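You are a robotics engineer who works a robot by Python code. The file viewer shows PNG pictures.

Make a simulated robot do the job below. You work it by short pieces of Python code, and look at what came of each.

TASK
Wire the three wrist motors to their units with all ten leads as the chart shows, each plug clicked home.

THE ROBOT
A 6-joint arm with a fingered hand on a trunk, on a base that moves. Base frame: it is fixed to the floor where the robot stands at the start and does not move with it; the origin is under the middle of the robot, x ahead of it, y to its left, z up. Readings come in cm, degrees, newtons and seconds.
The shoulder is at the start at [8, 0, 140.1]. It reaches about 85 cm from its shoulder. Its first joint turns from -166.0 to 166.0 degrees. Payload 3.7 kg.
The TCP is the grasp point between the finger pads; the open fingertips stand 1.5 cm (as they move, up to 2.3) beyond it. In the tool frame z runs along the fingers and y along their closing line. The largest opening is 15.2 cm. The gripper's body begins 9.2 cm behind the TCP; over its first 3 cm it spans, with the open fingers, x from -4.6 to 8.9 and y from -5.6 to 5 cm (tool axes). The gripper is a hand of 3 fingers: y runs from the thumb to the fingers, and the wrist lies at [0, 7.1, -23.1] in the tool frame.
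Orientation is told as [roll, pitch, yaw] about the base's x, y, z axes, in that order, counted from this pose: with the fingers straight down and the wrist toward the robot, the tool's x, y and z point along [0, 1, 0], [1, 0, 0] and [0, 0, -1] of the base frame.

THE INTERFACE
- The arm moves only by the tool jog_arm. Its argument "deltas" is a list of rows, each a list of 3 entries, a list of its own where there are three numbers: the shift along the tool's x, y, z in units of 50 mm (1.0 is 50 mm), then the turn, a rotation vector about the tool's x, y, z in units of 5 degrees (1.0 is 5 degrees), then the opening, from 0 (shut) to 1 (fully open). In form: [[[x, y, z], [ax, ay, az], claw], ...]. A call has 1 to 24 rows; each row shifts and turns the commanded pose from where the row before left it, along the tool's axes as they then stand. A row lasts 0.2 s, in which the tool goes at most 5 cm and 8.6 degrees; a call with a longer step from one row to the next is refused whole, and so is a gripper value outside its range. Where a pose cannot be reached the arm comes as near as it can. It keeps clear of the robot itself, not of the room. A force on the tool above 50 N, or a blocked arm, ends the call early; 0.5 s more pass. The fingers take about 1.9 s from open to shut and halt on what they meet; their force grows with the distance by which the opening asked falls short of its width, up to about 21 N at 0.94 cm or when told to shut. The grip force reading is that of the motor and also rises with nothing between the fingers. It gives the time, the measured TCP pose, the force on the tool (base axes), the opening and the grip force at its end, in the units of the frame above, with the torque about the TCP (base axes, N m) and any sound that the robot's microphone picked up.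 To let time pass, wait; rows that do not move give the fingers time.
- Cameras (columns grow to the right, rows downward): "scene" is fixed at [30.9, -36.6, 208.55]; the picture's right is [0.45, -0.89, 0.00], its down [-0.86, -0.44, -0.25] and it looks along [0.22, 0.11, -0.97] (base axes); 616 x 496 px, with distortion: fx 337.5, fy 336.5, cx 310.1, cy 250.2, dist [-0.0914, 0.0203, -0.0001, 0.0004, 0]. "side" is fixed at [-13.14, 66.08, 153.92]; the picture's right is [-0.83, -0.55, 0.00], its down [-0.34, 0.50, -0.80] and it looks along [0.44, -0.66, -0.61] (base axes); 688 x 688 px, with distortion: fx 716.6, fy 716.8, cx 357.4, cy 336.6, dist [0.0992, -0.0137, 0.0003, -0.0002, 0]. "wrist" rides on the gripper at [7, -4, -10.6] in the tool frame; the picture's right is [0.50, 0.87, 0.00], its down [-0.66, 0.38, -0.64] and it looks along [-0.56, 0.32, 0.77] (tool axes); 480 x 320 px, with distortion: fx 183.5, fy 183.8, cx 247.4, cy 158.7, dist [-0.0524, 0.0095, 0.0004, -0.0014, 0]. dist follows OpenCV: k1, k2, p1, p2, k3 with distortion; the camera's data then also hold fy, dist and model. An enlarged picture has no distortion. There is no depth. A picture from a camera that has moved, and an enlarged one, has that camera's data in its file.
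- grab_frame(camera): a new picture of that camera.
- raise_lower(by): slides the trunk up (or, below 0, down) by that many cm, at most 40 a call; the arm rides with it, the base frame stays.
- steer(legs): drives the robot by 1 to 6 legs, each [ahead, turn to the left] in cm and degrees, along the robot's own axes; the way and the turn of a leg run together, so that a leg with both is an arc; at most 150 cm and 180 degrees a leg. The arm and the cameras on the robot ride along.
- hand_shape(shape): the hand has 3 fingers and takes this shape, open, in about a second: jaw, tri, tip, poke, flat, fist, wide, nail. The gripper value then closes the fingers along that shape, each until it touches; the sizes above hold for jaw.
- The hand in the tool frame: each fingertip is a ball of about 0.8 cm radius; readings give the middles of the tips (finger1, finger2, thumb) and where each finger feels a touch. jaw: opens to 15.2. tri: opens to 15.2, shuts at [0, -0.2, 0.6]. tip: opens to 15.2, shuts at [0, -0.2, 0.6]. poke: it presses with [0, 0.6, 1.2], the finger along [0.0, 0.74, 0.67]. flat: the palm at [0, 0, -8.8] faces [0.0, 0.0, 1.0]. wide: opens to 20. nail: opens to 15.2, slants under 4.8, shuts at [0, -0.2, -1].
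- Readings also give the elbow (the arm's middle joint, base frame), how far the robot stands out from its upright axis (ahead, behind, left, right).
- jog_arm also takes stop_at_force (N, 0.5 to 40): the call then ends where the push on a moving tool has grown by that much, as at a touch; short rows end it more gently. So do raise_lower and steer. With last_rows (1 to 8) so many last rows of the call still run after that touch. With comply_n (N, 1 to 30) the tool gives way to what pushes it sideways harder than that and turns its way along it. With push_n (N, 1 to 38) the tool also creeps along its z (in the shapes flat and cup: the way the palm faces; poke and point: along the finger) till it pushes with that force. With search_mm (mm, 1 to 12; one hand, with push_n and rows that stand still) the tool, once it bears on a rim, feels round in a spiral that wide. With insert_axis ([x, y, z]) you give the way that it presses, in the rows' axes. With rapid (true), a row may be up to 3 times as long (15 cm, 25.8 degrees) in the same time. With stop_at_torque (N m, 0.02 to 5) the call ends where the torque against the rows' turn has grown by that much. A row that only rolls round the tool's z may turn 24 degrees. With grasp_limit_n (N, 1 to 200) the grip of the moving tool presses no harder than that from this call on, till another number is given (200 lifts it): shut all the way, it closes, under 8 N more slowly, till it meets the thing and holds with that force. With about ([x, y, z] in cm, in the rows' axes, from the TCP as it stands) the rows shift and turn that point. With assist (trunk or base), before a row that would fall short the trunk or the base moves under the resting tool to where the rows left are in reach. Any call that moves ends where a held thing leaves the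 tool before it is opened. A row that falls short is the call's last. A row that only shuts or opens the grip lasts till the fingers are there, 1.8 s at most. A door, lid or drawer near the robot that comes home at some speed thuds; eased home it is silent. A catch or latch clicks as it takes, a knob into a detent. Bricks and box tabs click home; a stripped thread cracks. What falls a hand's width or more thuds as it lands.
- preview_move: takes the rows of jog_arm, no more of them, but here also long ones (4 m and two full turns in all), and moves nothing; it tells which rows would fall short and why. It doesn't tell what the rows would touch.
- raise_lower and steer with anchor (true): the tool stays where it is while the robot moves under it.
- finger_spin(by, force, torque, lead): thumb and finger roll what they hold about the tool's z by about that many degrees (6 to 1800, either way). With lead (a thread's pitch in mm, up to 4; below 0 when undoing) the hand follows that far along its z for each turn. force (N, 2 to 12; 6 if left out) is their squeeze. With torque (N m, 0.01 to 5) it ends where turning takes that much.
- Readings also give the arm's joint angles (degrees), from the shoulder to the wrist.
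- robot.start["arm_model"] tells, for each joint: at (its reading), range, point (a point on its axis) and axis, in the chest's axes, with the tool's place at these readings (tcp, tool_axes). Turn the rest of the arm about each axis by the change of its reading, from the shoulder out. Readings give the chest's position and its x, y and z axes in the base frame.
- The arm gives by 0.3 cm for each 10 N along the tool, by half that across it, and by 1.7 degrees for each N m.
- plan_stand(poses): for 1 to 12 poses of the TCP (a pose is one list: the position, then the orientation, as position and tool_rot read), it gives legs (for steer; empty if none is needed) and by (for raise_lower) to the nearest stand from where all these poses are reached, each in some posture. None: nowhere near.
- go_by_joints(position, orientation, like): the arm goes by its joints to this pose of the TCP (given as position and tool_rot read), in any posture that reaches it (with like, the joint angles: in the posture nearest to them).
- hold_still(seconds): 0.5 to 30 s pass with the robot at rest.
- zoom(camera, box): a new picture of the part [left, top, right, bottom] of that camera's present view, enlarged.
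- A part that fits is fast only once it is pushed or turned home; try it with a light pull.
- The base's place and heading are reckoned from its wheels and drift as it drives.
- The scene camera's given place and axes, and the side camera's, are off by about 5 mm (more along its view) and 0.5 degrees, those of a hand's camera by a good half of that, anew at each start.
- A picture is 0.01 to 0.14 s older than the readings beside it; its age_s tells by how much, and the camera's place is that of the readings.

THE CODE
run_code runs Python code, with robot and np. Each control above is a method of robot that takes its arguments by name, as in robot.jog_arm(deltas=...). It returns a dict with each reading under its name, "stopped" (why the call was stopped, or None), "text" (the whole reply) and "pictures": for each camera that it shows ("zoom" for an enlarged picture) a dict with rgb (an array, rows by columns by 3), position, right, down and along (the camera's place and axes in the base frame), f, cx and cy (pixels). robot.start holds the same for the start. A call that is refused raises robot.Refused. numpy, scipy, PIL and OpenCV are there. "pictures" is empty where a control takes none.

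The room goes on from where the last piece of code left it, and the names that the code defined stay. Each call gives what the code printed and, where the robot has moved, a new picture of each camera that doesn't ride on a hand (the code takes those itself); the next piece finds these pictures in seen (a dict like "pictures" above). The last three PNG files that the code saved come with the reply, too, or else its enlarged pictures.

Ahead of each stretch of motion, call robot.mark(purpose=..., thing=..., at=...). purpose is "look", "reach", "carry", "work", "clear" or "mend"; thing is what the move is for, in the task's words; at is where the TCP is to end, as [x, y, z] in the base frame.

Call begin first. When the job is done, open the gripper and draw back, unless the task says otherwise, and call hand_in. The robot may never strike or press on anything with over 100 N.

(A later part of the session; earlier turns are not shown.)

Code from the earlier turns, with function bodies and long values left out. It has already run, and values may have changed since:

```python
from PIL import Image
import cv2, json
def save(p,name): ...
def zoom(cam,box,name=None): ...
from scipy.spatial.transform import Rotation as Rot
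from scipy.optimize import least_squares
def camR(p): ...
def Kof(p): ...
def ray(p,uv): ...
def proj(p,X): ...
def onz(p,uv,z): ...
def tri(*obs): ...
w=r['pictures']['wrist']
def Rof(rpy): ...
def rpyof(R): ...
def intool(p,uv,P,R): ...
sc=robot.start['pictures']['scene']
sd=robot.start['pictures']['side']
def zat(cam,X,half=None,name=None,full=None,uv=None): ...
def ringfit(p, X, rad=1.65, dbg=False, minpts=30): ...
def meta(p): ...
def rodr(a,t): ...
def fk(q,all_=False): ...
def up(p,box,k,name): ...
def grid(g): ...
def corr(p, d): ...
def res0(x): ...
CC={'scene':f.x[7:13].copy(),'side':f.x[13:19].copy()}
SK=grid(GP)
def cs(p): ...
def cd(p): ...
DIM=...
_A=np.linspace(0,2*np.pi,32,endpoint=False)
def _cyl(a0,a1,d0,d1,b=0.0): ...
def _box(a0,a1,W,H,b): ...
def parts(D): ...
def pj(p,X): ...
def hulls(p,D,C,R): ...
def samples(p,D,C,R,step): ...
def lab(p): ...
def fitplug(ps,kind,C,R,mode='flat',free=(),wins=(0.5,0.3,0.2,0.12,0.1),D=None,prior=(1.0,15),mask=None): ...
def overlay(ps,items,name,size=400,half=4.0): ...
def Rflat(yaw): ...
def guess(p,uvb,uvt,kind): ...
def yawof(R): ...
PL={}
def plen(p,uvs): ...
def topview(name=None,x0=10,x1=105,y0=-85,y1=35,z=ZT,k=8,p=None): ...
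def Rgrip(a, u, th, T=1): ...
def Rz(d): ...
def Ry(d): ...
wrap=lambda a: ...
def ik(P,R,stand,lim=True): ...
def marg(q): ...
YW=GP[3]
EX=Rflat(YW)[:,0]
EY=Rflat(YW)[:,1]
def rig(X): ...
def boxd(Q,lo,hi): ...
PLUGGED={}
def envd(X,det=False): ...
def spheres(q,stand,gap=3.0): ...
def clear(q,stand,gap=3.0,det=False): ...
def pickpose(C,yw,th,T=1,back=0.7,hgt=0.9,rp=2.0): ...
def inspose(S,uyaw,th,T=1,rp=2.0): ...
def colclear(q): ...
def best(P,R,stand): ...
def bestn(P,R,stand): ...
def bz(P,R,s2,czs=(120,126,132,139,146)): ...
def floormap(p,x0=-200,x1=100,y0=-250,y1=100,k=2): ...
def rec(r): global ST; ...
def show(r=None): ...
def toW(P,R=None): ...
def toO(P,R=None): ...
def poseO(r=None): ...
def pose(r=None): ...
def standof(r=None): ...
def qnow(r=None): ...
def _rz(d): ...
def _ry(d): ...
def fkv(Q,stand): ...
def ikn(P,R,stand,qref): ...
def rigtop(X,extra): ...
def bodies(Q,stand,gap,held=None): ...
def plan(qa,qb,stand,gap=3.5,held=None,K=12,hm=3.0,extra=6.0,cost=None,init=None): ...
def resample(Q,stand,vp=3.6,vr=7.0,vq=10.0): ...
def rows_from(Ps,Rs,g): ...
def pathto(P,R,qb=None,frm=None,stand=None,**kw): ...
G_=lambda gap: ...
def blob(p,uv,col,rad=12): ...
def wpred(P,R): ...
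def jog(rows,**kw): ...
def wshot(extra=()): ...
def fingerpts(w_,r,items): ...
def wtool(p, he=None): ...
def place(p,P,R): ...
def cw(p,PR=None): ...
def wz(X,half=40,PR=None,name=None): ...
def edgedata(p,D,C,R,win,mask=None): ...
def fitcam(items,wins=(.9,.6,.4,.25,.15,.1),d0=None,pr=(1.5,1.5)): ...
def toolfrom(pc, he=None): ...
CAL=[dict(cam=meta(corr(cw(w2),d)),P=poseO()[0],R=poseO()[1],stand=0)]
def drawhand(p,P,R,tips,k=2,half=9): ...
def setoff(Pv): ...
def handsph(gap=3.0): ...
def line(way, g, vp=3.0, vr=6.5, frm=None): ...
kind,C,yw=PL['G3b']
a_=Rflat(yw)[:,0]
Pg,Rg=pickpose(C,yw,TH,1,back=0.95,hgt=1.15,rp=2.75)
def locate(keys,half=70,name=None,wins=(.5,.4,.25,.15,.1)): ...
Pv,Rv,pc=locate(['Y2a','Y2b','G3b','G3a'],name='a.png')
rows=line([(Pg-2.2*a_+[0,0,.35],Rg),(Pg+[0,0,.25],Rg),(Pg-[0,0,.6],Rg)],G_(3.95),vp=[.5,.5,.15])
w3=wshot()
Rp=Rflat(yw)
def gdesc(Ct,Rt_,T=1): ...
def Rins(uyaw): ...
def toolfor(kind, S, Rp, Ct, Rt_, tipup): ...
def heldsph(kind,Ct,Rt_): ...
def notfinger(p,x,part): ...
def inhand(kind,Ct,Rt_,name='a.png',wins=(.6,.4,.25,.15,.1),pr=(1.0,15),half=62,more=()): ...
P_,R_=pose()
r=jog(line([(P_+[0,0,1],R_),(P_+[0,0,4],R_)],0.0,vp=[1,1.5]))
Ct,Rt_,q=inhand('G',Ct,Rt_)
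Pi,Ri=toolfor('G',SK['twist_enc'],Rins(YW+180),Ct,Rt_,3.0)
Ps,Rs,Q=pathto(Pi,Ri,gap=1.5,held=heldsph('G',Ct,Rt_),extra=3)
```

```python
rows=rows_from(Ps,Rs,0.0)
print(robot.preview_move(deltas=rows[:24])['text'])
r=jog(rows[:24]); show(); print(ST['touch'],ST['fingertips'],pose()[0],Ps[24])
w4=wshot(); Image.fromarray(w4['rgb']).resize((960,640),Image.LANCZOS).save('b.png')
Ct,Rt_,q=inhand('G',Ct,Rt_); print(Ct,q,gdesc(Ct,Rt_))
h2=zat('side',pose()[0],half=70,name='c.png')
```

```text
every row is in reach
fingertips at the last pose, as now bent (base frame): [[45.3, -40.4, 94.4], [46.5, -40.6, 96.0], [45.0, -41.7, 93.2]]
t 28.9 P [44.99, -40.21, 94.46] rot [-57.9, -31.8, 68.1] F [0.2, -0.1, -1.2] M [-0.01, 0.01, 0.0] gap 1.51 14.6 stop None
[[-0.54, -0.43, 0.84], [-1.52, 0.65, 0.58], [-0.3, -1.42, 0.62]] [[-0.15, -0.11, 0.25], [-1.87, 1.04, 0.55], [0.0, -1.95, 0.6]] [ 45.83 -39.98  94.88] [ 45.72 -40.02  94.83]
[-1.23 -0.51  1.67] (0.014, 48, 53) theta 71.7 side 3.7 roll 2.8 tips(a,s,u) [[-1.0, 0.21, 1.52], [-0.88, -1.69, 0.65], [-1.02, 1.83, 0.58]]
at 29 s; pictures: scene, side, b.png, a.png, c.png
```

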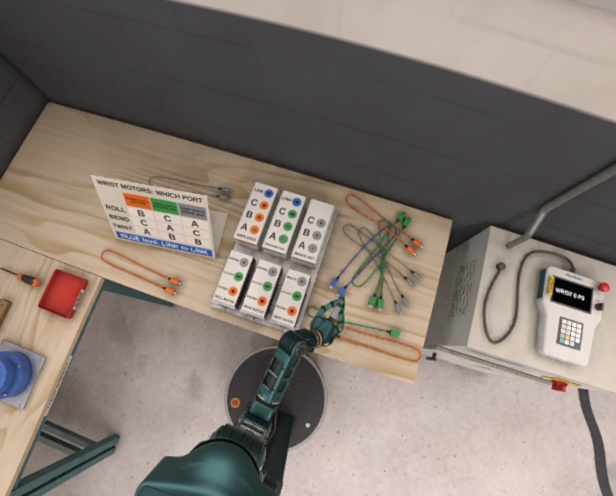

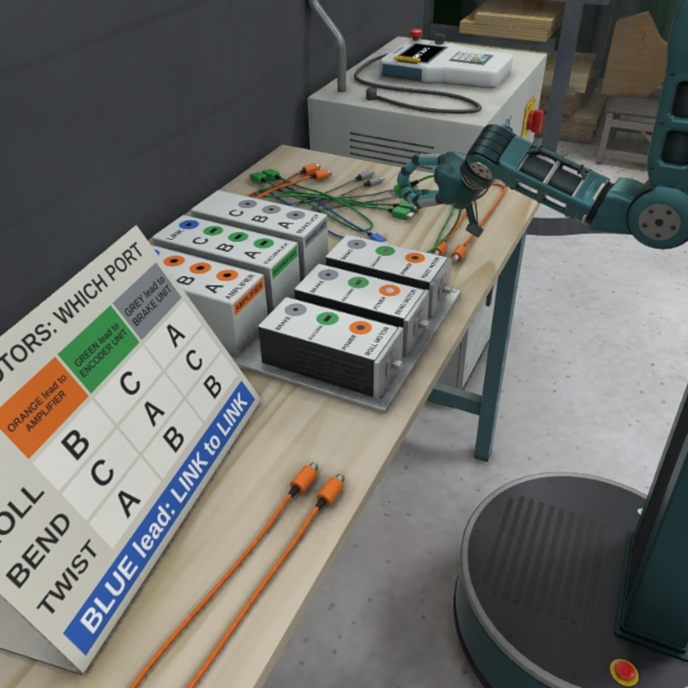

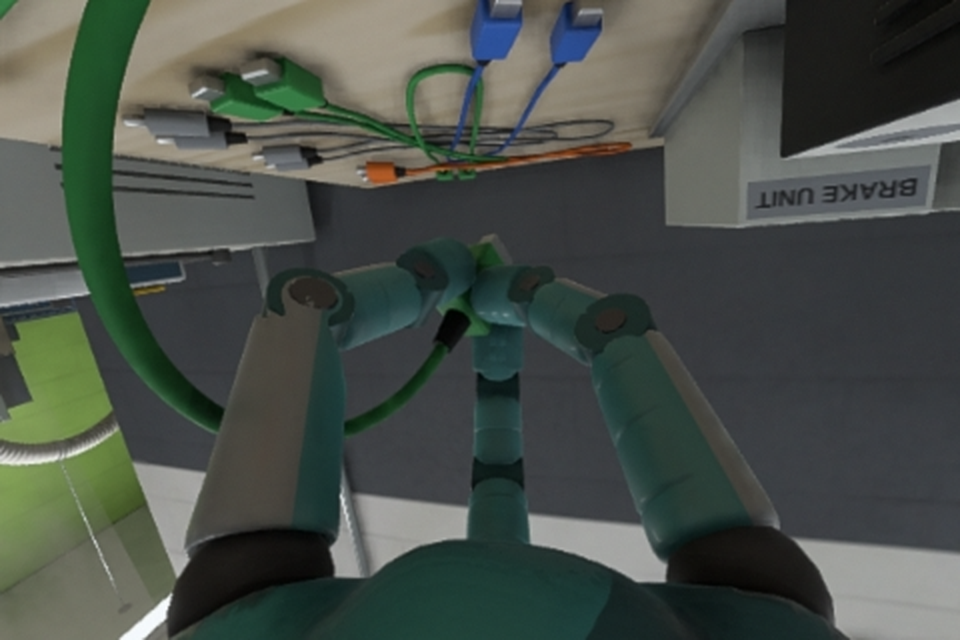

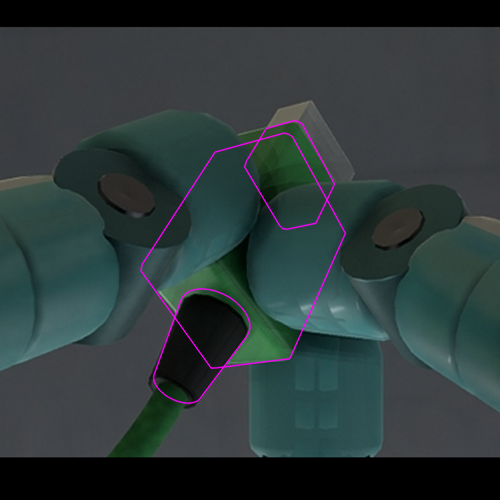

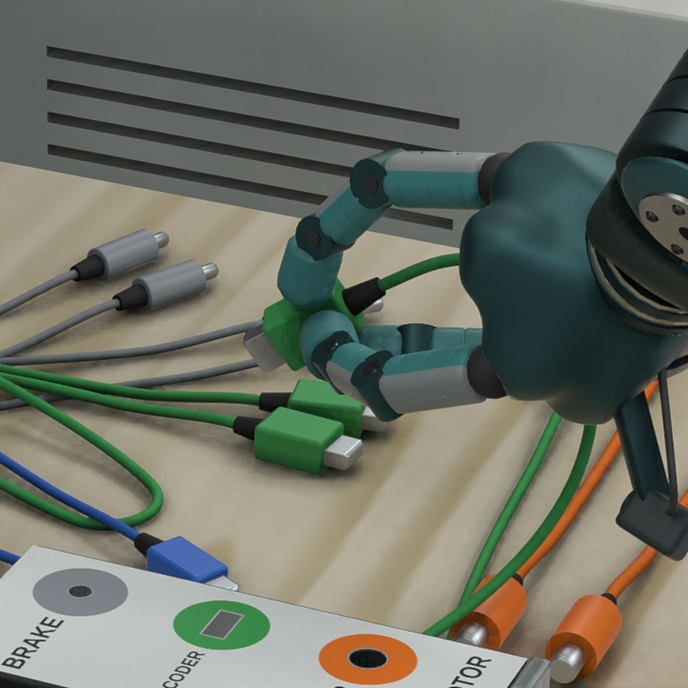

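```python
def parts(D):
    L=D['L']/2
    if D['rd']: return [_cyl(-L,L,D['W'],D['W'],.1),np.vstack([_cyl(L,L+D['Lt'],D['w'],D['w'],.1),_cyl(L,L+.01,D['w'],D['w'])]),_cyl(-L-D['Lk'],-L,D['k2'],D['k1'])]
    return [_box(-L,L,D['W'],D['H'],.08),np.vstack([_box(L,L+D['Lt'],D['w'],D['h'],.1),_box(L,L+.01,D['w'],D['h'],.001)]),_cyl(-L-D['Lk'],-L,D['k2'],D['k1'])]
def samples(p,D,C,R,step):
    hs=hulls(p,D,C,R); S=[]; ca=(p['position']-C)@R[:,0]; L=D['L']/2
    front={0:[2],1:[0,2],2:[]} if ca<-L else ({0:[1],1:[],2:[0,1]} if ca>L else {0:[],1:[0],2:[0]})
    for i,(uv,h) in enumerate(hs):
        poly=uv[h]; nx=np.roll(poly,-1,0); ln=np.linalg.norm(nx-poly,axis=1); cum=np.r_[0,np.cumsum(ln)]
        for d in np.arange(step/2,cum[-1],step):
            k=np.searchsorted(cum,d)-1; t=(d-cum[k])/ln[k]; x=poly[k]+t*(nx[k]-poly[k]); e=(nx[k]-poly[k])/ln[k]; n=np.array([e[1],-e[0]])
            if any(cv2.pointPolygonTest(hs[j][0][hs[j][1]].astype(np.float32),(float(x[0]),float(x[1])),True)>-step*0.5 for j in front[i]): continue
            S.append((i,h[k],h[(k+1)%len(h)],t,x,n))
    return S
def lab(p):
    if '_lab' not in p:
        g=np.log(cv2.GaussianBlur(p['rgb'].astype(np.float32),(0,0),1.0)+12); m=g.mean(-1)
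        p['_lab']=np.stack([m*35,(g[...,0]-g[...,1])*60,(g[...,2]-g[...,1])*60],-1).astype(np.float32)
    return p['_lab']
def cls(v):   # v: feature rows -> class letter
    m,r,b=v[...,0]/35,v[...,1]/60,v[...,2]/60; o=np.full(m.shape,'n')
    o[(r<-.17)&(b>-.2)&(b<.22)]='t'; o[(r<-.15)&(b<=-.2)]='G'; o[(r>.3)&(b<-.25)]='O'; o[(b>=.25)&(r<-.1)]='B'; o[(o=='n')&(m<np.log(62))]='k'
    return o
def edges(p,kind,D,C,R,win):
    sc_=p['f']/((C-p['position'])@p['along']); S=samples(p,D,C,R,0.1*sc_)
    x=np.array([s[4] for s in S]); n=np.array([s[5] for s in S]); pi=np.array([s[0] for s in S]); tt=np.linspace(-win,win,41)*sc_
    uv=(x[:,None]+n[:,None]*tt[None,:,None]); Lb=lab(p); dl=max(1.2,0.03*sc_); d2=max(2.5,.07*sc_)
    smp=lambda d:cv2.remap(Lb,(uv+n[:,None]*d).astype(np.float32),None,cv2.INTER_LINEAR,borderMode=cv2.BORDER_REPLICATE)
    g=np.linalg.norm(smp(dl)-smp(-dl),axis=-1); ci,co=cls(smp(-d2)),cls(smp(d2)); b=(pi==0)[:,None]; t=(pi==1)[:,None]; k_=(pi==2)[:,None]
    okb=((ci=='n')|(ci=='k'))&(co!='t') if kind=='Y' else (ci==kind)&(co!='t')
    good=(b&okb)|(t&((ci=='n')|(ci=='k'))&(co!='t'))|(k_&(ci=='k'))
    g=g*good; k=(np.minimum(g,25+g*.2)*np.exp(-0.5*(tt/(win*sc_*0.9))**2)).argmax(1)
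    for _ in range(3):
        ar=np.arange(len(k)); kk=np.clip(k[:,None]+[-1,0,1],0,40); k=kk[ar,g[ar[:,None],kk].argmax(1)]
    gm=g[np.arange(len(k)),k]; H_,W_=Lb.shape[:2]
    ok=(gm>2.5)&(k>0)&(k<40)&(x[:,0]>3)&(x[:,0]<W_-3)&(x[:,1]>3)&(x[:,1]<H_-3)
    Vs=parts(D); off=np.cumsum([0]+[len(V) for V in Vs]); V=np.vstack(Vs)
    X=np.array([V[off[s[0]]+s[1]]*(1-s[3])+V[off[s[0]]+s[2]]*s[3] for s in S])
    return X[ok],(x+n*tt[k][:,None])[ok],n[ok],np.minimum(gm[ok]/10,1),sc_
def fit2(ps,kind,C,R,flat=False,wins=(.5,.35,.25,.15,.1,.1),prior=(1.0,15),extra=None,shift=0.0):
    # shift: each picture but the first may be off by about that many cm
    D=DIM[kind]; C=np.array(C,float); R=np.array(R,float); Cin=C.copy(); Rin=R.copy(); sh=np.zeros((len(ps),2))
    for p in ps: lab(p)
    for win in wins:
        def shp(p,s):
            q=dict(p); k=p['f']/((C-p['position'])@p['along']); q['cx']=p['cx']+s[0]*k; q['cy']=p['cy']+s[1]*k; return q
        data=[(p,)+edges(shp(p,s),kind,D,C,R,win) for p,s in zip(ps,sh)]
        def un(z):
            if flat: return np.array([C[0]+z[0],C[1]+z[1],Cin[2]]),Rot.from_rotvec([0,0,z[5]]).as_matrix()@R
            return C+z[:3],Rot.from_rotvec(z[3:6]).as_matrix()@R
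        def shs(z): return np.vstack([[0,0],z[6:].reshape(-1,2)])*(shift>0)
        def rs(z,raw=False):
            C2,R2=un(z); r=[((pj(p,X@R2.T+C2)+s*k-tg)*n).sum(1)/k*(1 if raw else wt) for (p,X,tg,n,wt,k),s in zip(data,shs(z)) if len(X)]
            if raw: return np.concatenate(r)
            r=np.concatenate(r); fs=max(.025,win*.15); r=np.sign(r)*fs*np.sqrt(np.log1p((r/fs)**2))
            return np.concatenate([r,(C2-Cin)/prior[0]*.05,Rot.from_matrix(R2@Rin.T).as_rotvec()/np.radians(prior[1])*.05,z[:6]*1e-3,z[6:]/max(shift,1e-2)*.05]+([extra(C2,R2)*.05] if extra else []))
        f=least_squares(rs,np.r_[np.zeros(6),sh[1:].ravel()]); rr=rs(f.x,True); sh=shs(f.x); C,R=un(f.x)
    return C,R,(round(float(np.median(abs(rr))),3),int((abs(rr)<.05).sum()),len(rr),[len(d[1]) for d in data],sh[1:].round(2).tolist())
def over2(ps,kind,C,R,name=None,size=400,half=3.6,marks=()):
    tiles=[]
    for p in ps:
        sc_=p['f']/((C-p['position'])@p['along']); c=pj(p,C[None]).reshape(2); k=size/(2*half*sc_)
        im=cv2.warpAffine(p['rgb'],np.array([[k,0,size/2-k*c[0]],[0,k,size/2-k*c[1]]]),(size,size),flags=cv2.INTER_CUBIC)
        im=(255*(im/255.)**.75).astype(np.uint8)
        for s in samples(p,DIM[kind],C,R,.13*sc_): cv2.circle(im,tuple(np.round(((s[4]-c)*k+size/2)*8).astype(int)),8,(255,0,255),-1,cv2.LINE_AA,3)
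        for X in marks:
            for u in pj(p,np.atleast_2d(X)).reshape(-1,2): cv2.circle(im,tuple(np.round(((u-c)*k+size/2)*8).astype(int)),8,(255,255,0),-1,cv2.LINE_AA,3)
        tiles.append(im)
    im=np.hstack(tiles)
    if name: Image.fromarray(im).save(name)
    return im
def intoolcam(p,PR=None):
    P,R=PR or pose(); return place(p,-R.T@P,R.T)
def inhand(kind,Ct,Rt_,name='a.png',cams=('side','scene'),shift=0.3,**kw):
    P,R=pose(); uv=proj(wtool(w),Ct); ps=[wtool(zat('wrist',None,half=62,full=w,uv=uv))]
    for c in cams: ps.append(intoolcam(corr(zat(c,P+R@Ct,full=corr({'scene':sc,'side':sd}[c],CC[c])),CC[c])))
    C2,R2,q=fit2(ps,kind,Ct,Rt_,shift=shift,**kw)
    if name: over2(ps,kind,C2,R2,name)
    return C2,R2,q
Ct=np.array([-0.84,-0.56,1.34]); Rt_=Rgrip([1,0,0],[0,0,1],66).T
Ct,Rt_,q=inhand('G',Ct,Rt_); print(Ct,q,gdesc(Ct,Rt_))
```

```text
[-0.99 -0.53  1.51] (0.018, 258, 321, [102, 125, 94], [[-0.11, 0.0], [0.08, -0.15]]) theta 64.6 side -0.0 roll 1.1 tips(a,s,u) [[-0.73, 0.08, 1.38], [-0.86, -1.79, 0.46], [-0.76, 1.74, 0.49]]
at 29 s; pictures: a.png
```

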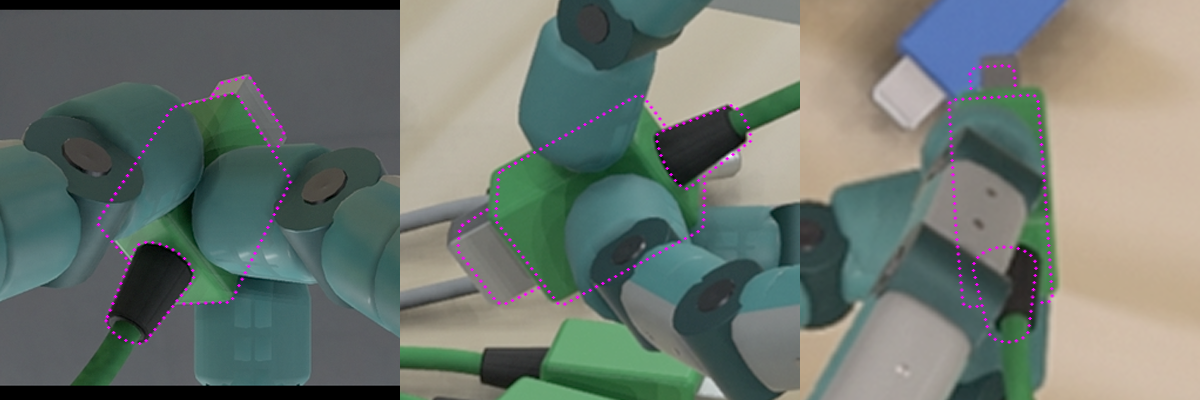

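```python
Pi,Ri=toolfor('G',SK['twist_enc'],Rins(YW+180),Ct,Rt_,2.5)
Ps,Rs,Q=pathto(Pi,Ri,gap=1.5,held=heldsph('G',Ct,Rt_),extra=3,K=8)
r=jog(rows_from(Ps,Rs,0.0)); show(); print(ST['touch'],ST['fingertips'],pose()[0],Pi)
w4=wshot(); Image.fromarray(w4['rgb']).resize((960,640),Image.LANCZOS).save('b.png')
h2=zat('side',SK['twist_enc']+[0,0,4],half=70,name='c.png')
```

```text
rows 14 len 15 arm clr 13.9 hand clr 2.5 margin 21.1 zmax 97 q [  9. -11.   0. 115. -36. -73. -30.] [ -15.   -6.    0.  124.  -46.  -83. -105.]
t 32.2 P [39.94, -26.89, 95.93] rot [-22.2, 12.4, 127.2] F [-0.4, 0.4, 0.3] M [0.06, 0.02, 0.02] gap 1.51 14.9 stop None
[[-0.6, -0.43, 0.7], [-1.5, 0.58, 0.58], [-0.33, -1.46, 0.59]] [[-0.15, -0.11, 0.25], [-1.87, 1.04, 0.55], [0.0, -1.95, 0.6]] [ 40.78 -26.66  96.35] [ 40.65 -26.64  96.38]
at 32 s; pictures: scene, side, b.png, c.png
```

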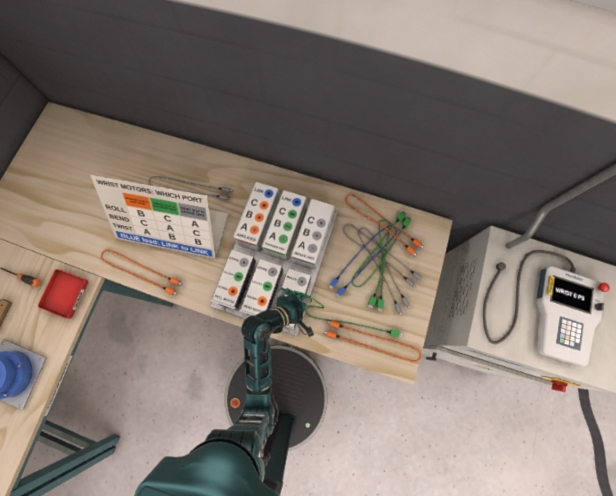

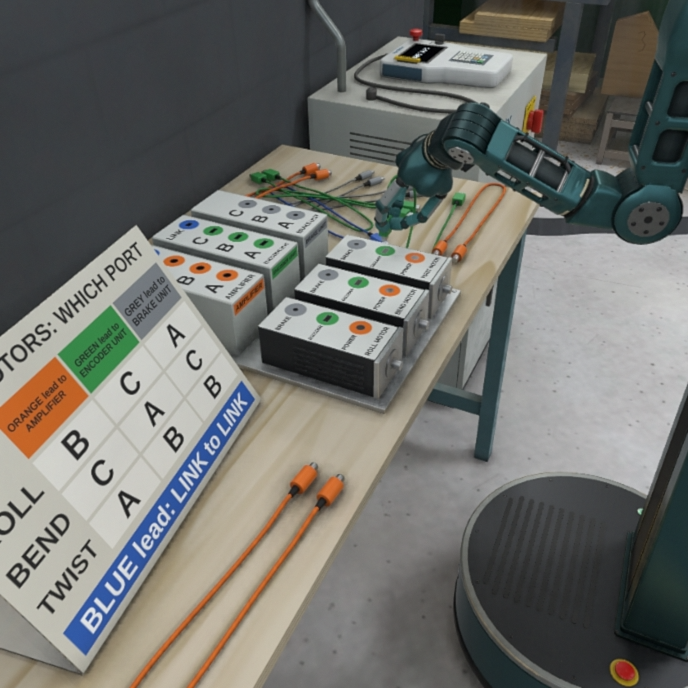

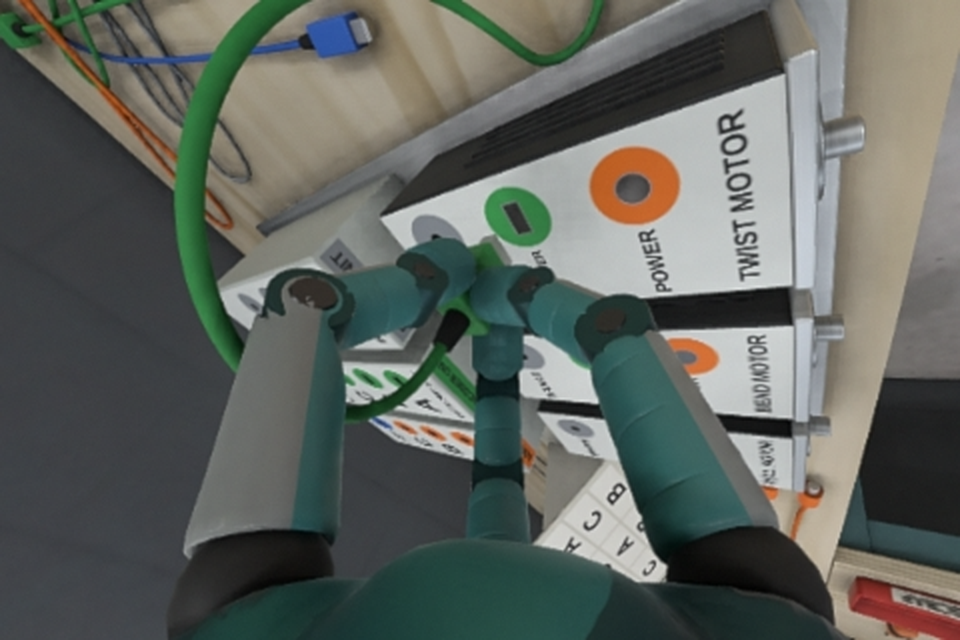

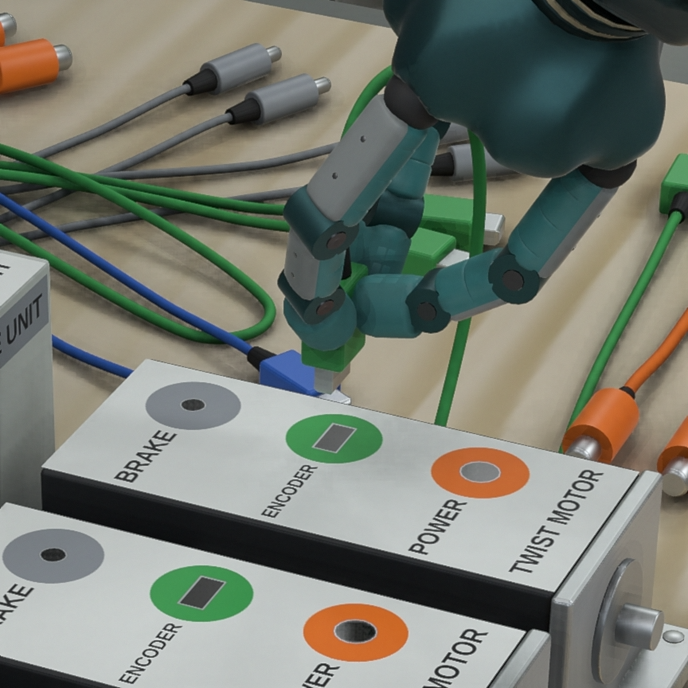

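```python
def kindof(k): return 'B' if k[-1]=='L' else 'G' if 'enc' in k else 'O' if ('pow' in k or 'amp' in k) else 'Y'
def ringedges(p,k,win):
    S=SK[k]; ang=np.linspace(0,2*np.pi,72,endpoint=False); U=np.c_[np.cos(ang),np.sin(ang),0*ang]; X=S+1.693*U
    x=pj(p,X); tn=pj(p,S+1.693*np.c_[np.cos(ang+.01),np.sin(ang+.01),0*ang])-x; n=np.c_[tn[:,1],-tn[:,0]]; n/=np.linalg.norm(n,axis=1)[:,None]
    n*=np.sign(((pj(p,S+1.8*U)-x)*n).sum(1))[:,None]
    sc_=p['f']/((S-p['position'])@p['along']); tt=np.linspace(-win,win,61)*sc_; uv=x[:,None]+n[:,None]*tt[None,:,None]; Lb=lab(p); dl=max(1.2,.025*sc_); d2=max(3,.08*sc_)
    smp=lambda d:cv2.remap(Lb,(uv+n[:,None]*d).astype(np.float32),None,cv2.INTER_LINEAR,borderMode=cv2.BORDER_CONSTANT,borderValue=(0,-30,0))
    vi,vo=smp(-d2),smp(d2); kd=kindof(k); ci=cls(vi)
    good=(cls(vo)=='n')&(vo[...,0]>vi[...,0]+4)&(vo[...,0]>35*np.log(110))&(abs(vo[...,2])<9)&((ci==kd) if kd!='Y' else (ci=='n')&(vi[...,2]>vo[...,2]+2))
    gi=cv2.GaussianBlur(p['rgb'].astype(np.float32),(0,0),1.0).mean(-1); sm2=lambda d:cv2.remap(gi,(uv+n[:,None]*d).astype(np.float32),None,cv2.INTER_LINEAR)
    g=(sm2(dl)-sm2(-dl))*good; kk=(g*np.exp(-.5*(tt/(win*sc_))**2)).argmax(1); gm=g[np.arange(72),kk]; ok=(gm>6)&(kk>0)&(kk<60)
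    return X[ok],(x+n*tt[kk][:,None])[ok],n[ok],sc_
def ringcam(wins=(.9,.6,.35,.2,.1),maxn=9,name=None,keys=None,pr=(1.0,.7)):
    p0=cw(w); cand=[]
    for k,S in SK.items():
        c=camR(p0)@(S-p0['position'])
        if c[2]<=0 or np.hypot(c[0],c[1])>1.5*c[2] or (keys and k not in keys): continue
        u=proj(p0,S); el=(p0['position'][2]-S[2])/np.linalg.norm(c)
        if 5<u[0]<475 and 5<u[1]<275 and el>.2: cand.append((np.linalg.norm(c),k))
    ks=[k for _,k in sorted(cand)[:maxn]]; ps={k:cw(wz(SK[k],half=70)) for k in ks}; d=np.zeros(6)
    for p in ps.values(): lab(p)
    for win in wins:
        data=[(k,p)+ringedges(corr(p,d),k,win) for k,p in ps.items()]; data=[x for x in data if len(x[2])>=8]
        def rs(z):
            r=np.concatenate([((pj(corr(p,z),X)-tg)*n).sum(1)/s for k,p,X,tg,n,s in data]); fs=max(.02,win*.2)
            return np.r_[np.sign(r)*fs*np.sqrt(np.log1p((r/fs)**2)),z/np.repeat(pr,3)*.04]
        f=least_squares(rs,d); d=f.x
    pc=corr(cw(w),d); Pv,Rv=toolfrom(pc); P_,R_=pose()
    print('rings',{x[0]:len(x[2]) for x in data},'res %.3f'%np.median(abs(f.fun[:-6])),'seen-read',Pv-P_,'rot',np.degrees(Rot.from_matrix(Rv@R_.T).as_rotvec()))
    if name:
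        im=cv2.resize(wshot()['rgb'],(960,640),interpolation=cv2.INTER_CUBIC); ang=np.linspace(0,2*np.pi,20)
        for k in ks:
            for u in proj(pc,SK[k]+1.7*np.c_[np.cos(ang),np.sin(ang),0*ang]): cv2.circle(im,tuple(np.round((u*2+.5)*8).astype(int)),8,(255,0,255),-1,cv2.LINE_AA,3)
        Image.fromarray(im).save(name)
    return Pv,Rv,pc
Pv,Rv,pc=ringcam(name='b.png'); CAL.append(dict(cam=meta(pc),P=poseO()[0],R=poseO()[1],stand=0))
def fixed(c,X): return corr(zat(c,X,full=corr({'scene':sc,'side':sd}[c],CC[c])),CC[c])
def plugw(kind,Ct,Rt_,Pv,Rv,cams=('side',),name='a.png',marks=(),shift=0.0,**kw):
    C=Pv+Rv@Ct; ps=[cw(wz(C,half=62,PR=(Pv,Rv)),(Pv,Rv))]+[fixed(c,C) for c in cams]
    C,R,q=fit2(ps,kind,C,Rv@Rt_,shift=shift,**kw)
    if name: over2(ps,kind,C,R,name,size=500 if len(ps)<3 else 400,half=4.5,marks=marks)
    return C,R,q
def slot(k):
    D=DIM[kindof(k)]
    if D['rd']: return SK[k]+(D['w']/2+.03)*np.c_[np.cos(_A[::2]),np.sin(_A[::2]),0*_A[::2]]
    return np.array([SK[k]+EY*i*(D['w']/2+.03)+EX*j*(D['h']/2+.03) for i in(-1,-.5,0,.5,1) for j in(-1,0,1) if abs(i)==1 or abs(j)==1])
def report(kind,C,R,k):
    D=DIM[kind]; tip=C+R[:,0]*(D['L']/2+D['Lt']); e=Rflat(YW).T@(tip-SK[k]); a=Rflat(YW).T@R[:,0]
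    print('tip-socket (rig)',e,'lean %.1f %.1f'%(np.degrees(a[0]),np.degrees(a[1])),'u yaw %.1f'%wrap(np.degrees(np.arctan2(R[1,2],R[0,2]))-YW-180))
Cw,Rw,q=plugw('G',Ct,Rt_,Pv,Rv,marks=[slot('twist_enc')]); print(q); report('G',Cw,Rw,'twist_enc')
print(Rv.T@(Cw-Pv),gdesc(Rv.T@(Cw-Pv),Rv.T@Rw))
```

```text
rings {'twist_pow': 72, 'twist_enc': 72, 'twist_brake': 39, 'bend_pow': 41, 'bend_enc': 13, 'bend_brake': 35} res 0.006 seen-read [-0.07 -0.03 -0.2 ] rot [ 0.17 -0.28 -0.13]
(0.024, 169, 195, [102, 93], [[0.0, 0.0]])
tip-socket (rig) [ 0.15 -0.03  2.22] lean 0.3 -0.2 u yaw 1.7
[-1.06 -0.52  1.6 ] theta 64.7 side -0.3 roll -0.6 tips(a,s,u) [[-0.8, 0.09, 1.47], [-0.92, -1.76, 0.49], [-0.81, 1.77, 0.63]]
at 32 s; pictures: b.png, a.png
```

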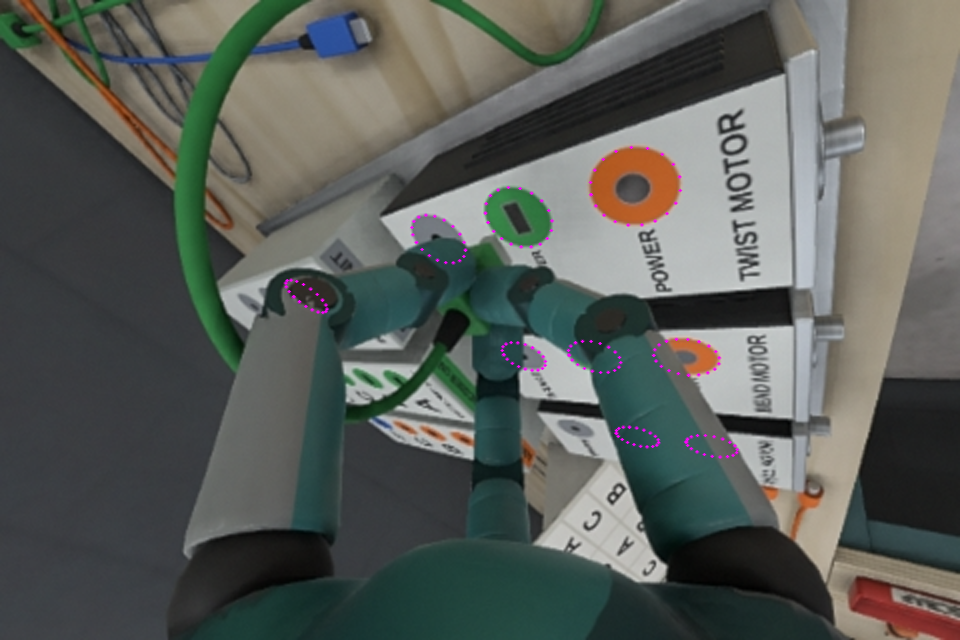

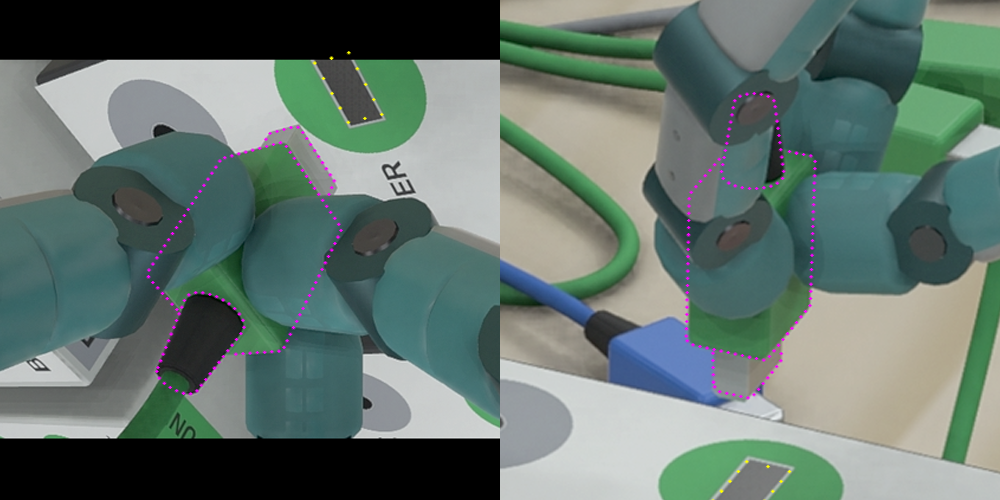

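```python
setoff(Pv); P_,R_=pose()
Ct,Rt_=R_.T@(Cw-P_),R_.T@Rw
robot.mark(purpose='work',thing='green lead',at=toO(toolfor('G',SK['twist_enc'],Rins(YW+180),Ct,Rt_,-1.08)[0]).tolist())
wp=[toolfor('G',SK['twist_enc'],Rins(YW+180),Ct,Rt_,h) for h in (0.5,-1.3)]
r=jog(line(wp,0.0,vp=[.5,.15]),stop_at_force=5.0); show(); print(ST['touch'],ST['fingertips'])
P_,R_=pose(); report('G',P_+R_@Ct,R_@Rt_,'twist_enc')
Pv,Rv,pc=ringcam(wins=(.4,.3,.2,.1)); Cw,Rw,q=plugw('G',Ct,Rt_,Pv,Rv@(Rv.T@R_),marks=[slot('twist_enc')],wins=(.3,.2,.15,.1)); print(q); report('G',Cw,Rw,'twist_enc')
```

```text
STOPPED: stopped in row 12: the force on the tool changed by as much as was asked; the commanded pose now lies on the row's line, as far along as the tool got
t 35.1 P [39.66, -26.82, 93.31] rot [-21.9, 12.3, 125.5] F [-0.7, -0.8, -2.8] M [-0.01, 0.09, 0.0] gap 1.53 21.2 stop stopped in row 12: the force on the tool changed by as much as was asked; the commanded pose now lies on the row's line, as far along as the tool got
[[-0.42, -0.43, 0.93], [-1.46, 0.65, 0.59], [-0.29, -1.45, 0.52]] [[-0.17, -0.07, 0.22], [-1.69, 0.99, 0.6], [-0.01, -1.79, 0.56]]
tip-socket (rig) [-0.14  0.03 -0.41] lean -0.0 -0.3 u yaw -0.0
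rings {'twist_pow': 72, 'twist_enc': 36, 'twist_brake': 17, 'bend_pow': 22, 'bend_enc': 44, 'bend_brake': 28, 'roll_enc': 17} res 0.007 seen-read [ 0.13 -0.02  0.05] rot [ 0.24 -0.13  0.02]
(0.026, 130, 175, [99, 76], [[0.0, 0.0]])
tip-socket (rig) [ 0.03 -0.07 -0.36] lean 0.3 -1.0 u yaw 2.4
at 35 s; pictures: scene, side, a.png
```

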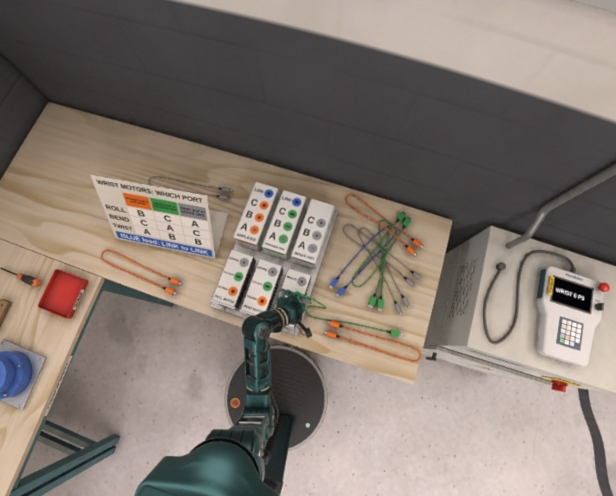

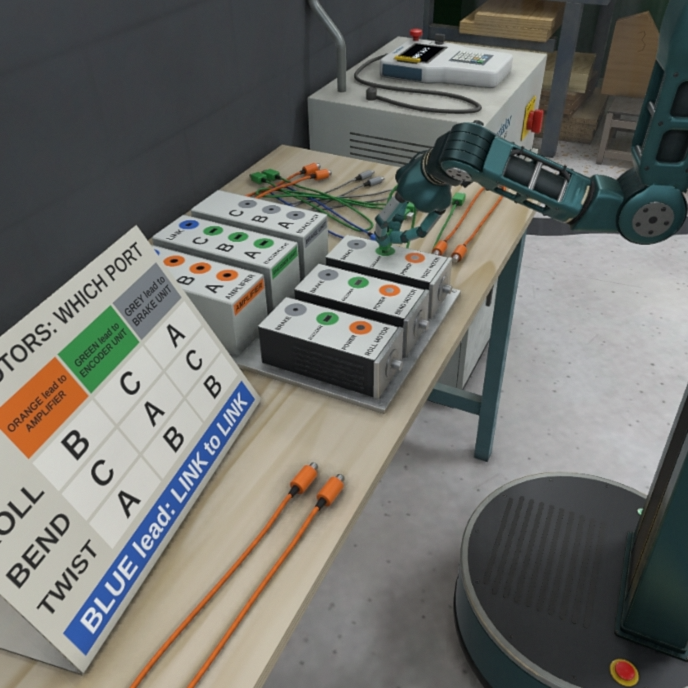

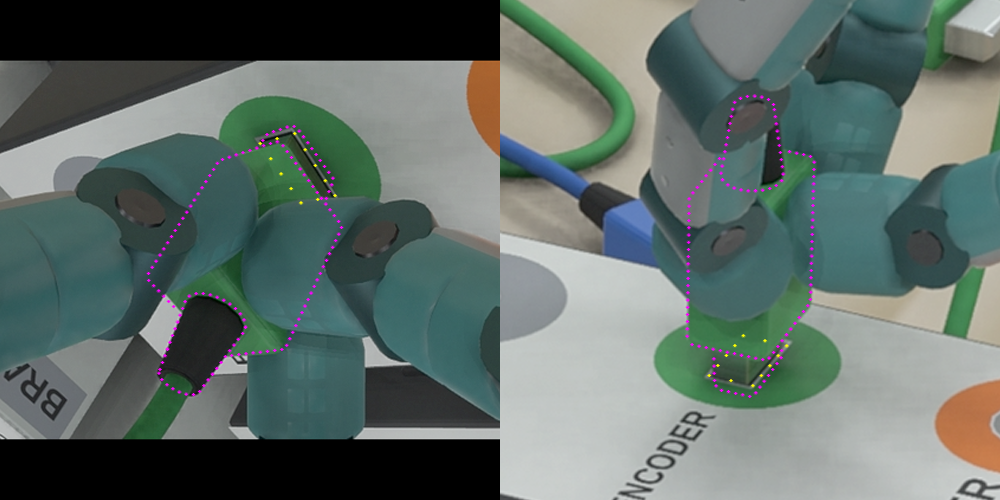

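```python
P_,R_=pose(); z0=P_[2]
r=jog(line([(P_-[0,0,1.4],R_)],0.0,vp=.12),stop_at_force=22.0); print(r['text']); print('went',z0-pose()[0][2])
Pv,Rv,pc=ringcam(wins=(.4,.3,.2,.1)); Cw,Rw,q=plugw('G',Ct,Rt_,Pv,Rv,marks=[slot('twist_enc')],wins=(.3,.2,.15,.1)); print(q); report('G',Cw,Rw,'twist_enc')
```

```text
time: 37.9
position: [39.71, -26.82, 92.47]
tool_rot: [-22.6, 12.4, 125.4]
force: [-3.7, -0.5, 8.4]
moment: [-0.01, -0.02, -0.03]
finger_gap: 1.54
finger_force: 20.5
shape: jaw
fingertips: [[-0.31, -0.2, 0.16], [-1.69, 0.99, 0.6], [-0.01, -1.79, 0.56]]
touch: [[-0.45, -0.42, 0.91], [-1.47, 0.56, 0.62], [-0.25, -1.45, 0.61]]
joint angles: [-16.3, -7.0, 0.0, 117.7, -47.8, -79.5, -97.1]
elbow: [3.3, -34.33, 105.91]
joints allow a turn about the tool's z of: [50.0, -60.0]
trunk travel left (down, up): [-76.2, 7.8]
robot x, y, heading: [-3.94, -35.29, 10.3]
stands out: [47.6, 26.8, 30.4, 30.4]
chest position: [-4.36, -35.53, 140.09]
chest axes: [[0.9825, 0.1861, 0.0019], [-0.1861, 0.9825, 0.0001], [-0.0018, -0.0005, 1.0]]
heard: snap
went 0.8400000000000034
rings {'twist_pow': 72, 'twist_enc': 26, 'twist_brake': 10, 'bend_pow': 14, 'bend_enc': 49, 'bend_brake': 25, 'roll_enc': 24} res 0.006 seen-read [ 0.07 -0.01  0.13] rot [ 0.06 -0.11 -0.03]
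(0.014, 116, 142, [81, 61], [[0.0, 0.0]])
tip-socket (rig) [-0.04 -0.07 -1.04] lean -1.5 -1.8 u yaw -1.4
at 38 s; pictures: scene, side, a.png
```

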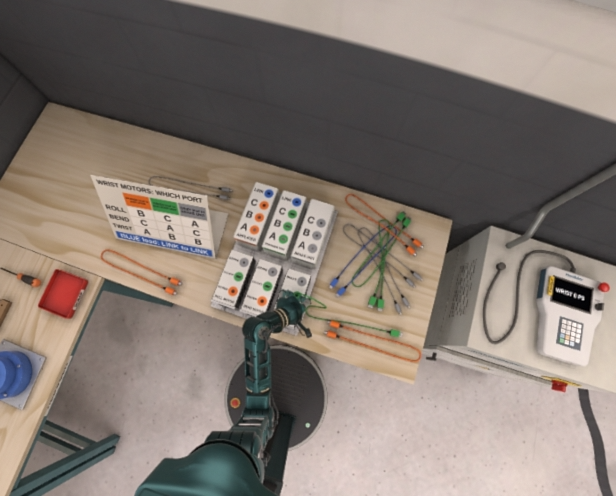

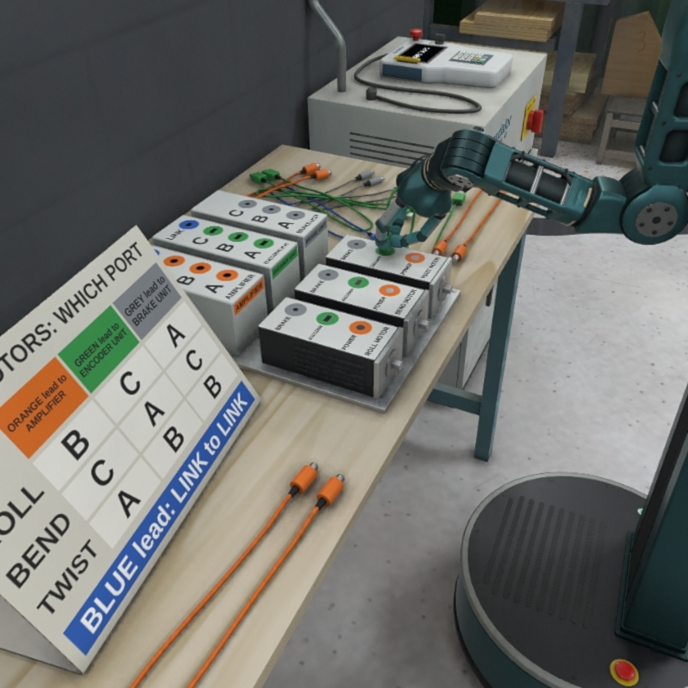

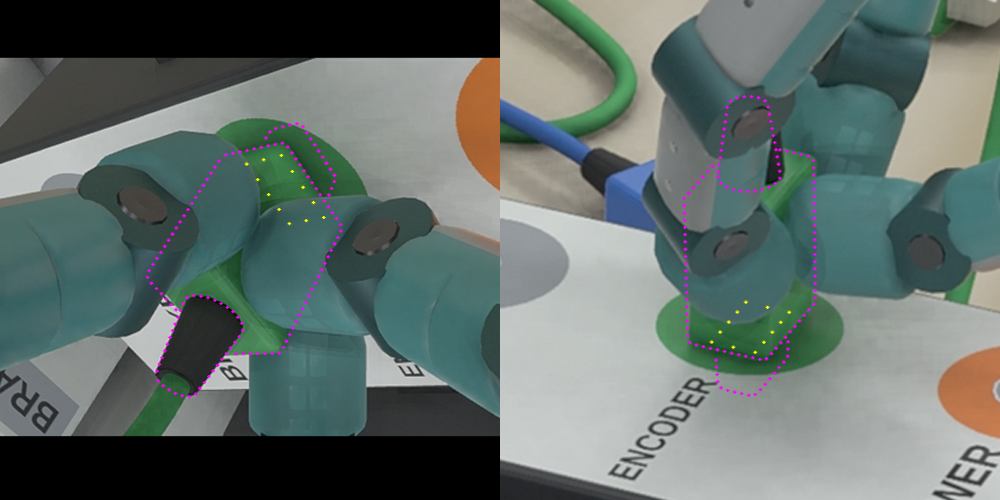

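```python
P_,R_=pose()
r=jog(line([(P_+[0,0,1.0],R_)],0.0,vp=.15),stop_at_force=11.0); show(); print('rose',pose()[0][2]-P_[2], [l for l in r['text'].split('\n') if 'heard' in l])
Pv,Rv,pc=ringcam(wins=(.4,.3,.2,.1)); Cw,Rw,q=plugw('G',Ct,Rt_,Pv,Rv,marks=[slot('twist_enc')],wins=(.3,.2,.15,.1)); print(q); report('G',Cw,Rw,'twist_enc')
```

```text
t 39.8 P [39.76, -26.71, 92.65] rot [-21.8, 12.2, 125.6] F [-0.6, -1.0, -9.4] M [-0.08, 0.18, 0.0] gap 1.52 21.2 stop None
rose 0.18000000000000682 []
rings {'twist_pow': 72, 'twist_enc': 28, 'twist_brake': 10, 'bend_pow': 19, 'bend_enc': 47, 'bend_brake': 25, 'roll_enc': 21} res 0.006 seen-read [ 0.13 -0.1   0.1 ] rot [ 0.18 -0.08 -0.06]
(0.022, 129, 154, [80, 74], [[0.0, 0.0]])
tip-socket (rig) [-0.05 -0.01 -1.02] lean -2.6 -0.7 u yaw 2.7
at 40 s; pictures: scene, side, a.png
```

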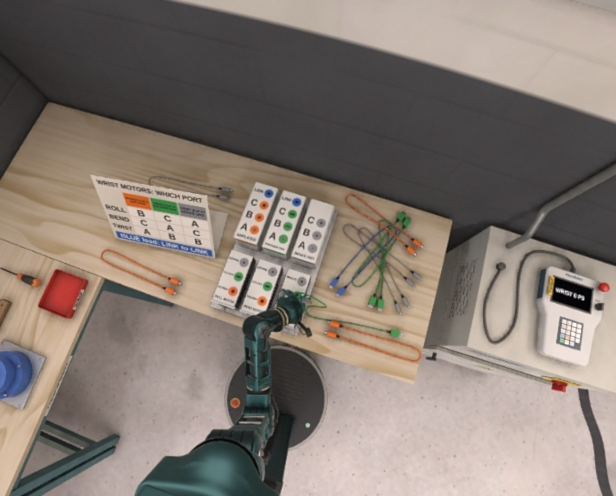

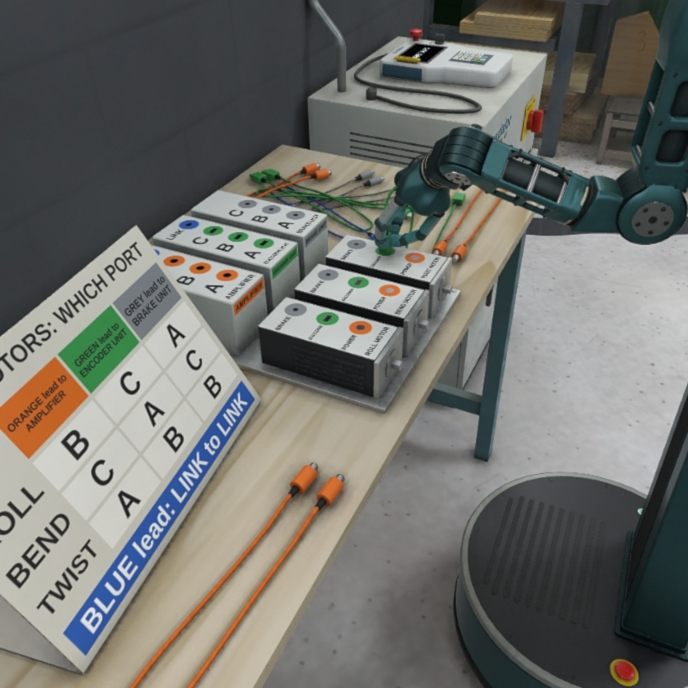

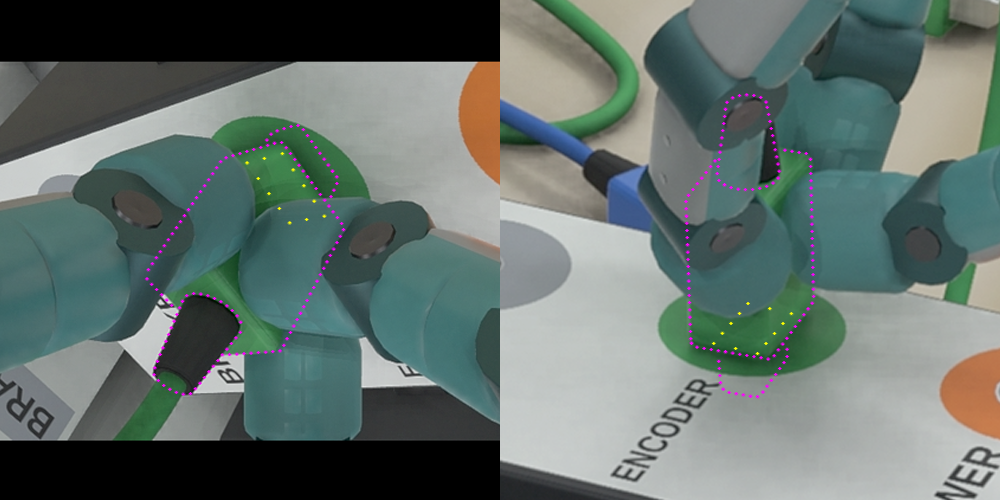

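```python
PLUGGED['twist_enc']='G3b'
P_,R_=pose(); P2=P_-R_[:,2]*7+[0,0,1]
robot.mark(purpose='clear',thing='green lead',at=toO(P2).tolist())
Z=[[0,0,0],[0,0,0]]
rows=[Z+[G_(3.3)]]+line([(P_+[0,0,1.0]-R_[:,2]*.5,R_),(P2,R_)],[G_(3.3),G_(4.0)],vp=[.8,1.8])
r=jog(rows); show(); print(ST['fingertips'])
w4=wshot(); Image.fromarray(w4['rgb']).resize((960,640),Image.LANCZOS).save('b.png')
h2=zat('side',SK['twist_enc']+[0,0,5],half=80,name='c.png')
```

```text
t 43.3 P [36.84, -27.18, 100.3] rot [-22.3, 12.2, 125.4] F [0.5, -0.7, -0.1] M [-0.01, 0.01, 0.01] gap 3.99 0.0 stop None
[[2.36, 1.32, 0.54], [-2.41, 1.4, 0.57], [-0.07, -2.8, 0.62]]
at 43 s; pictures: scene, side, b.png, c.png
```

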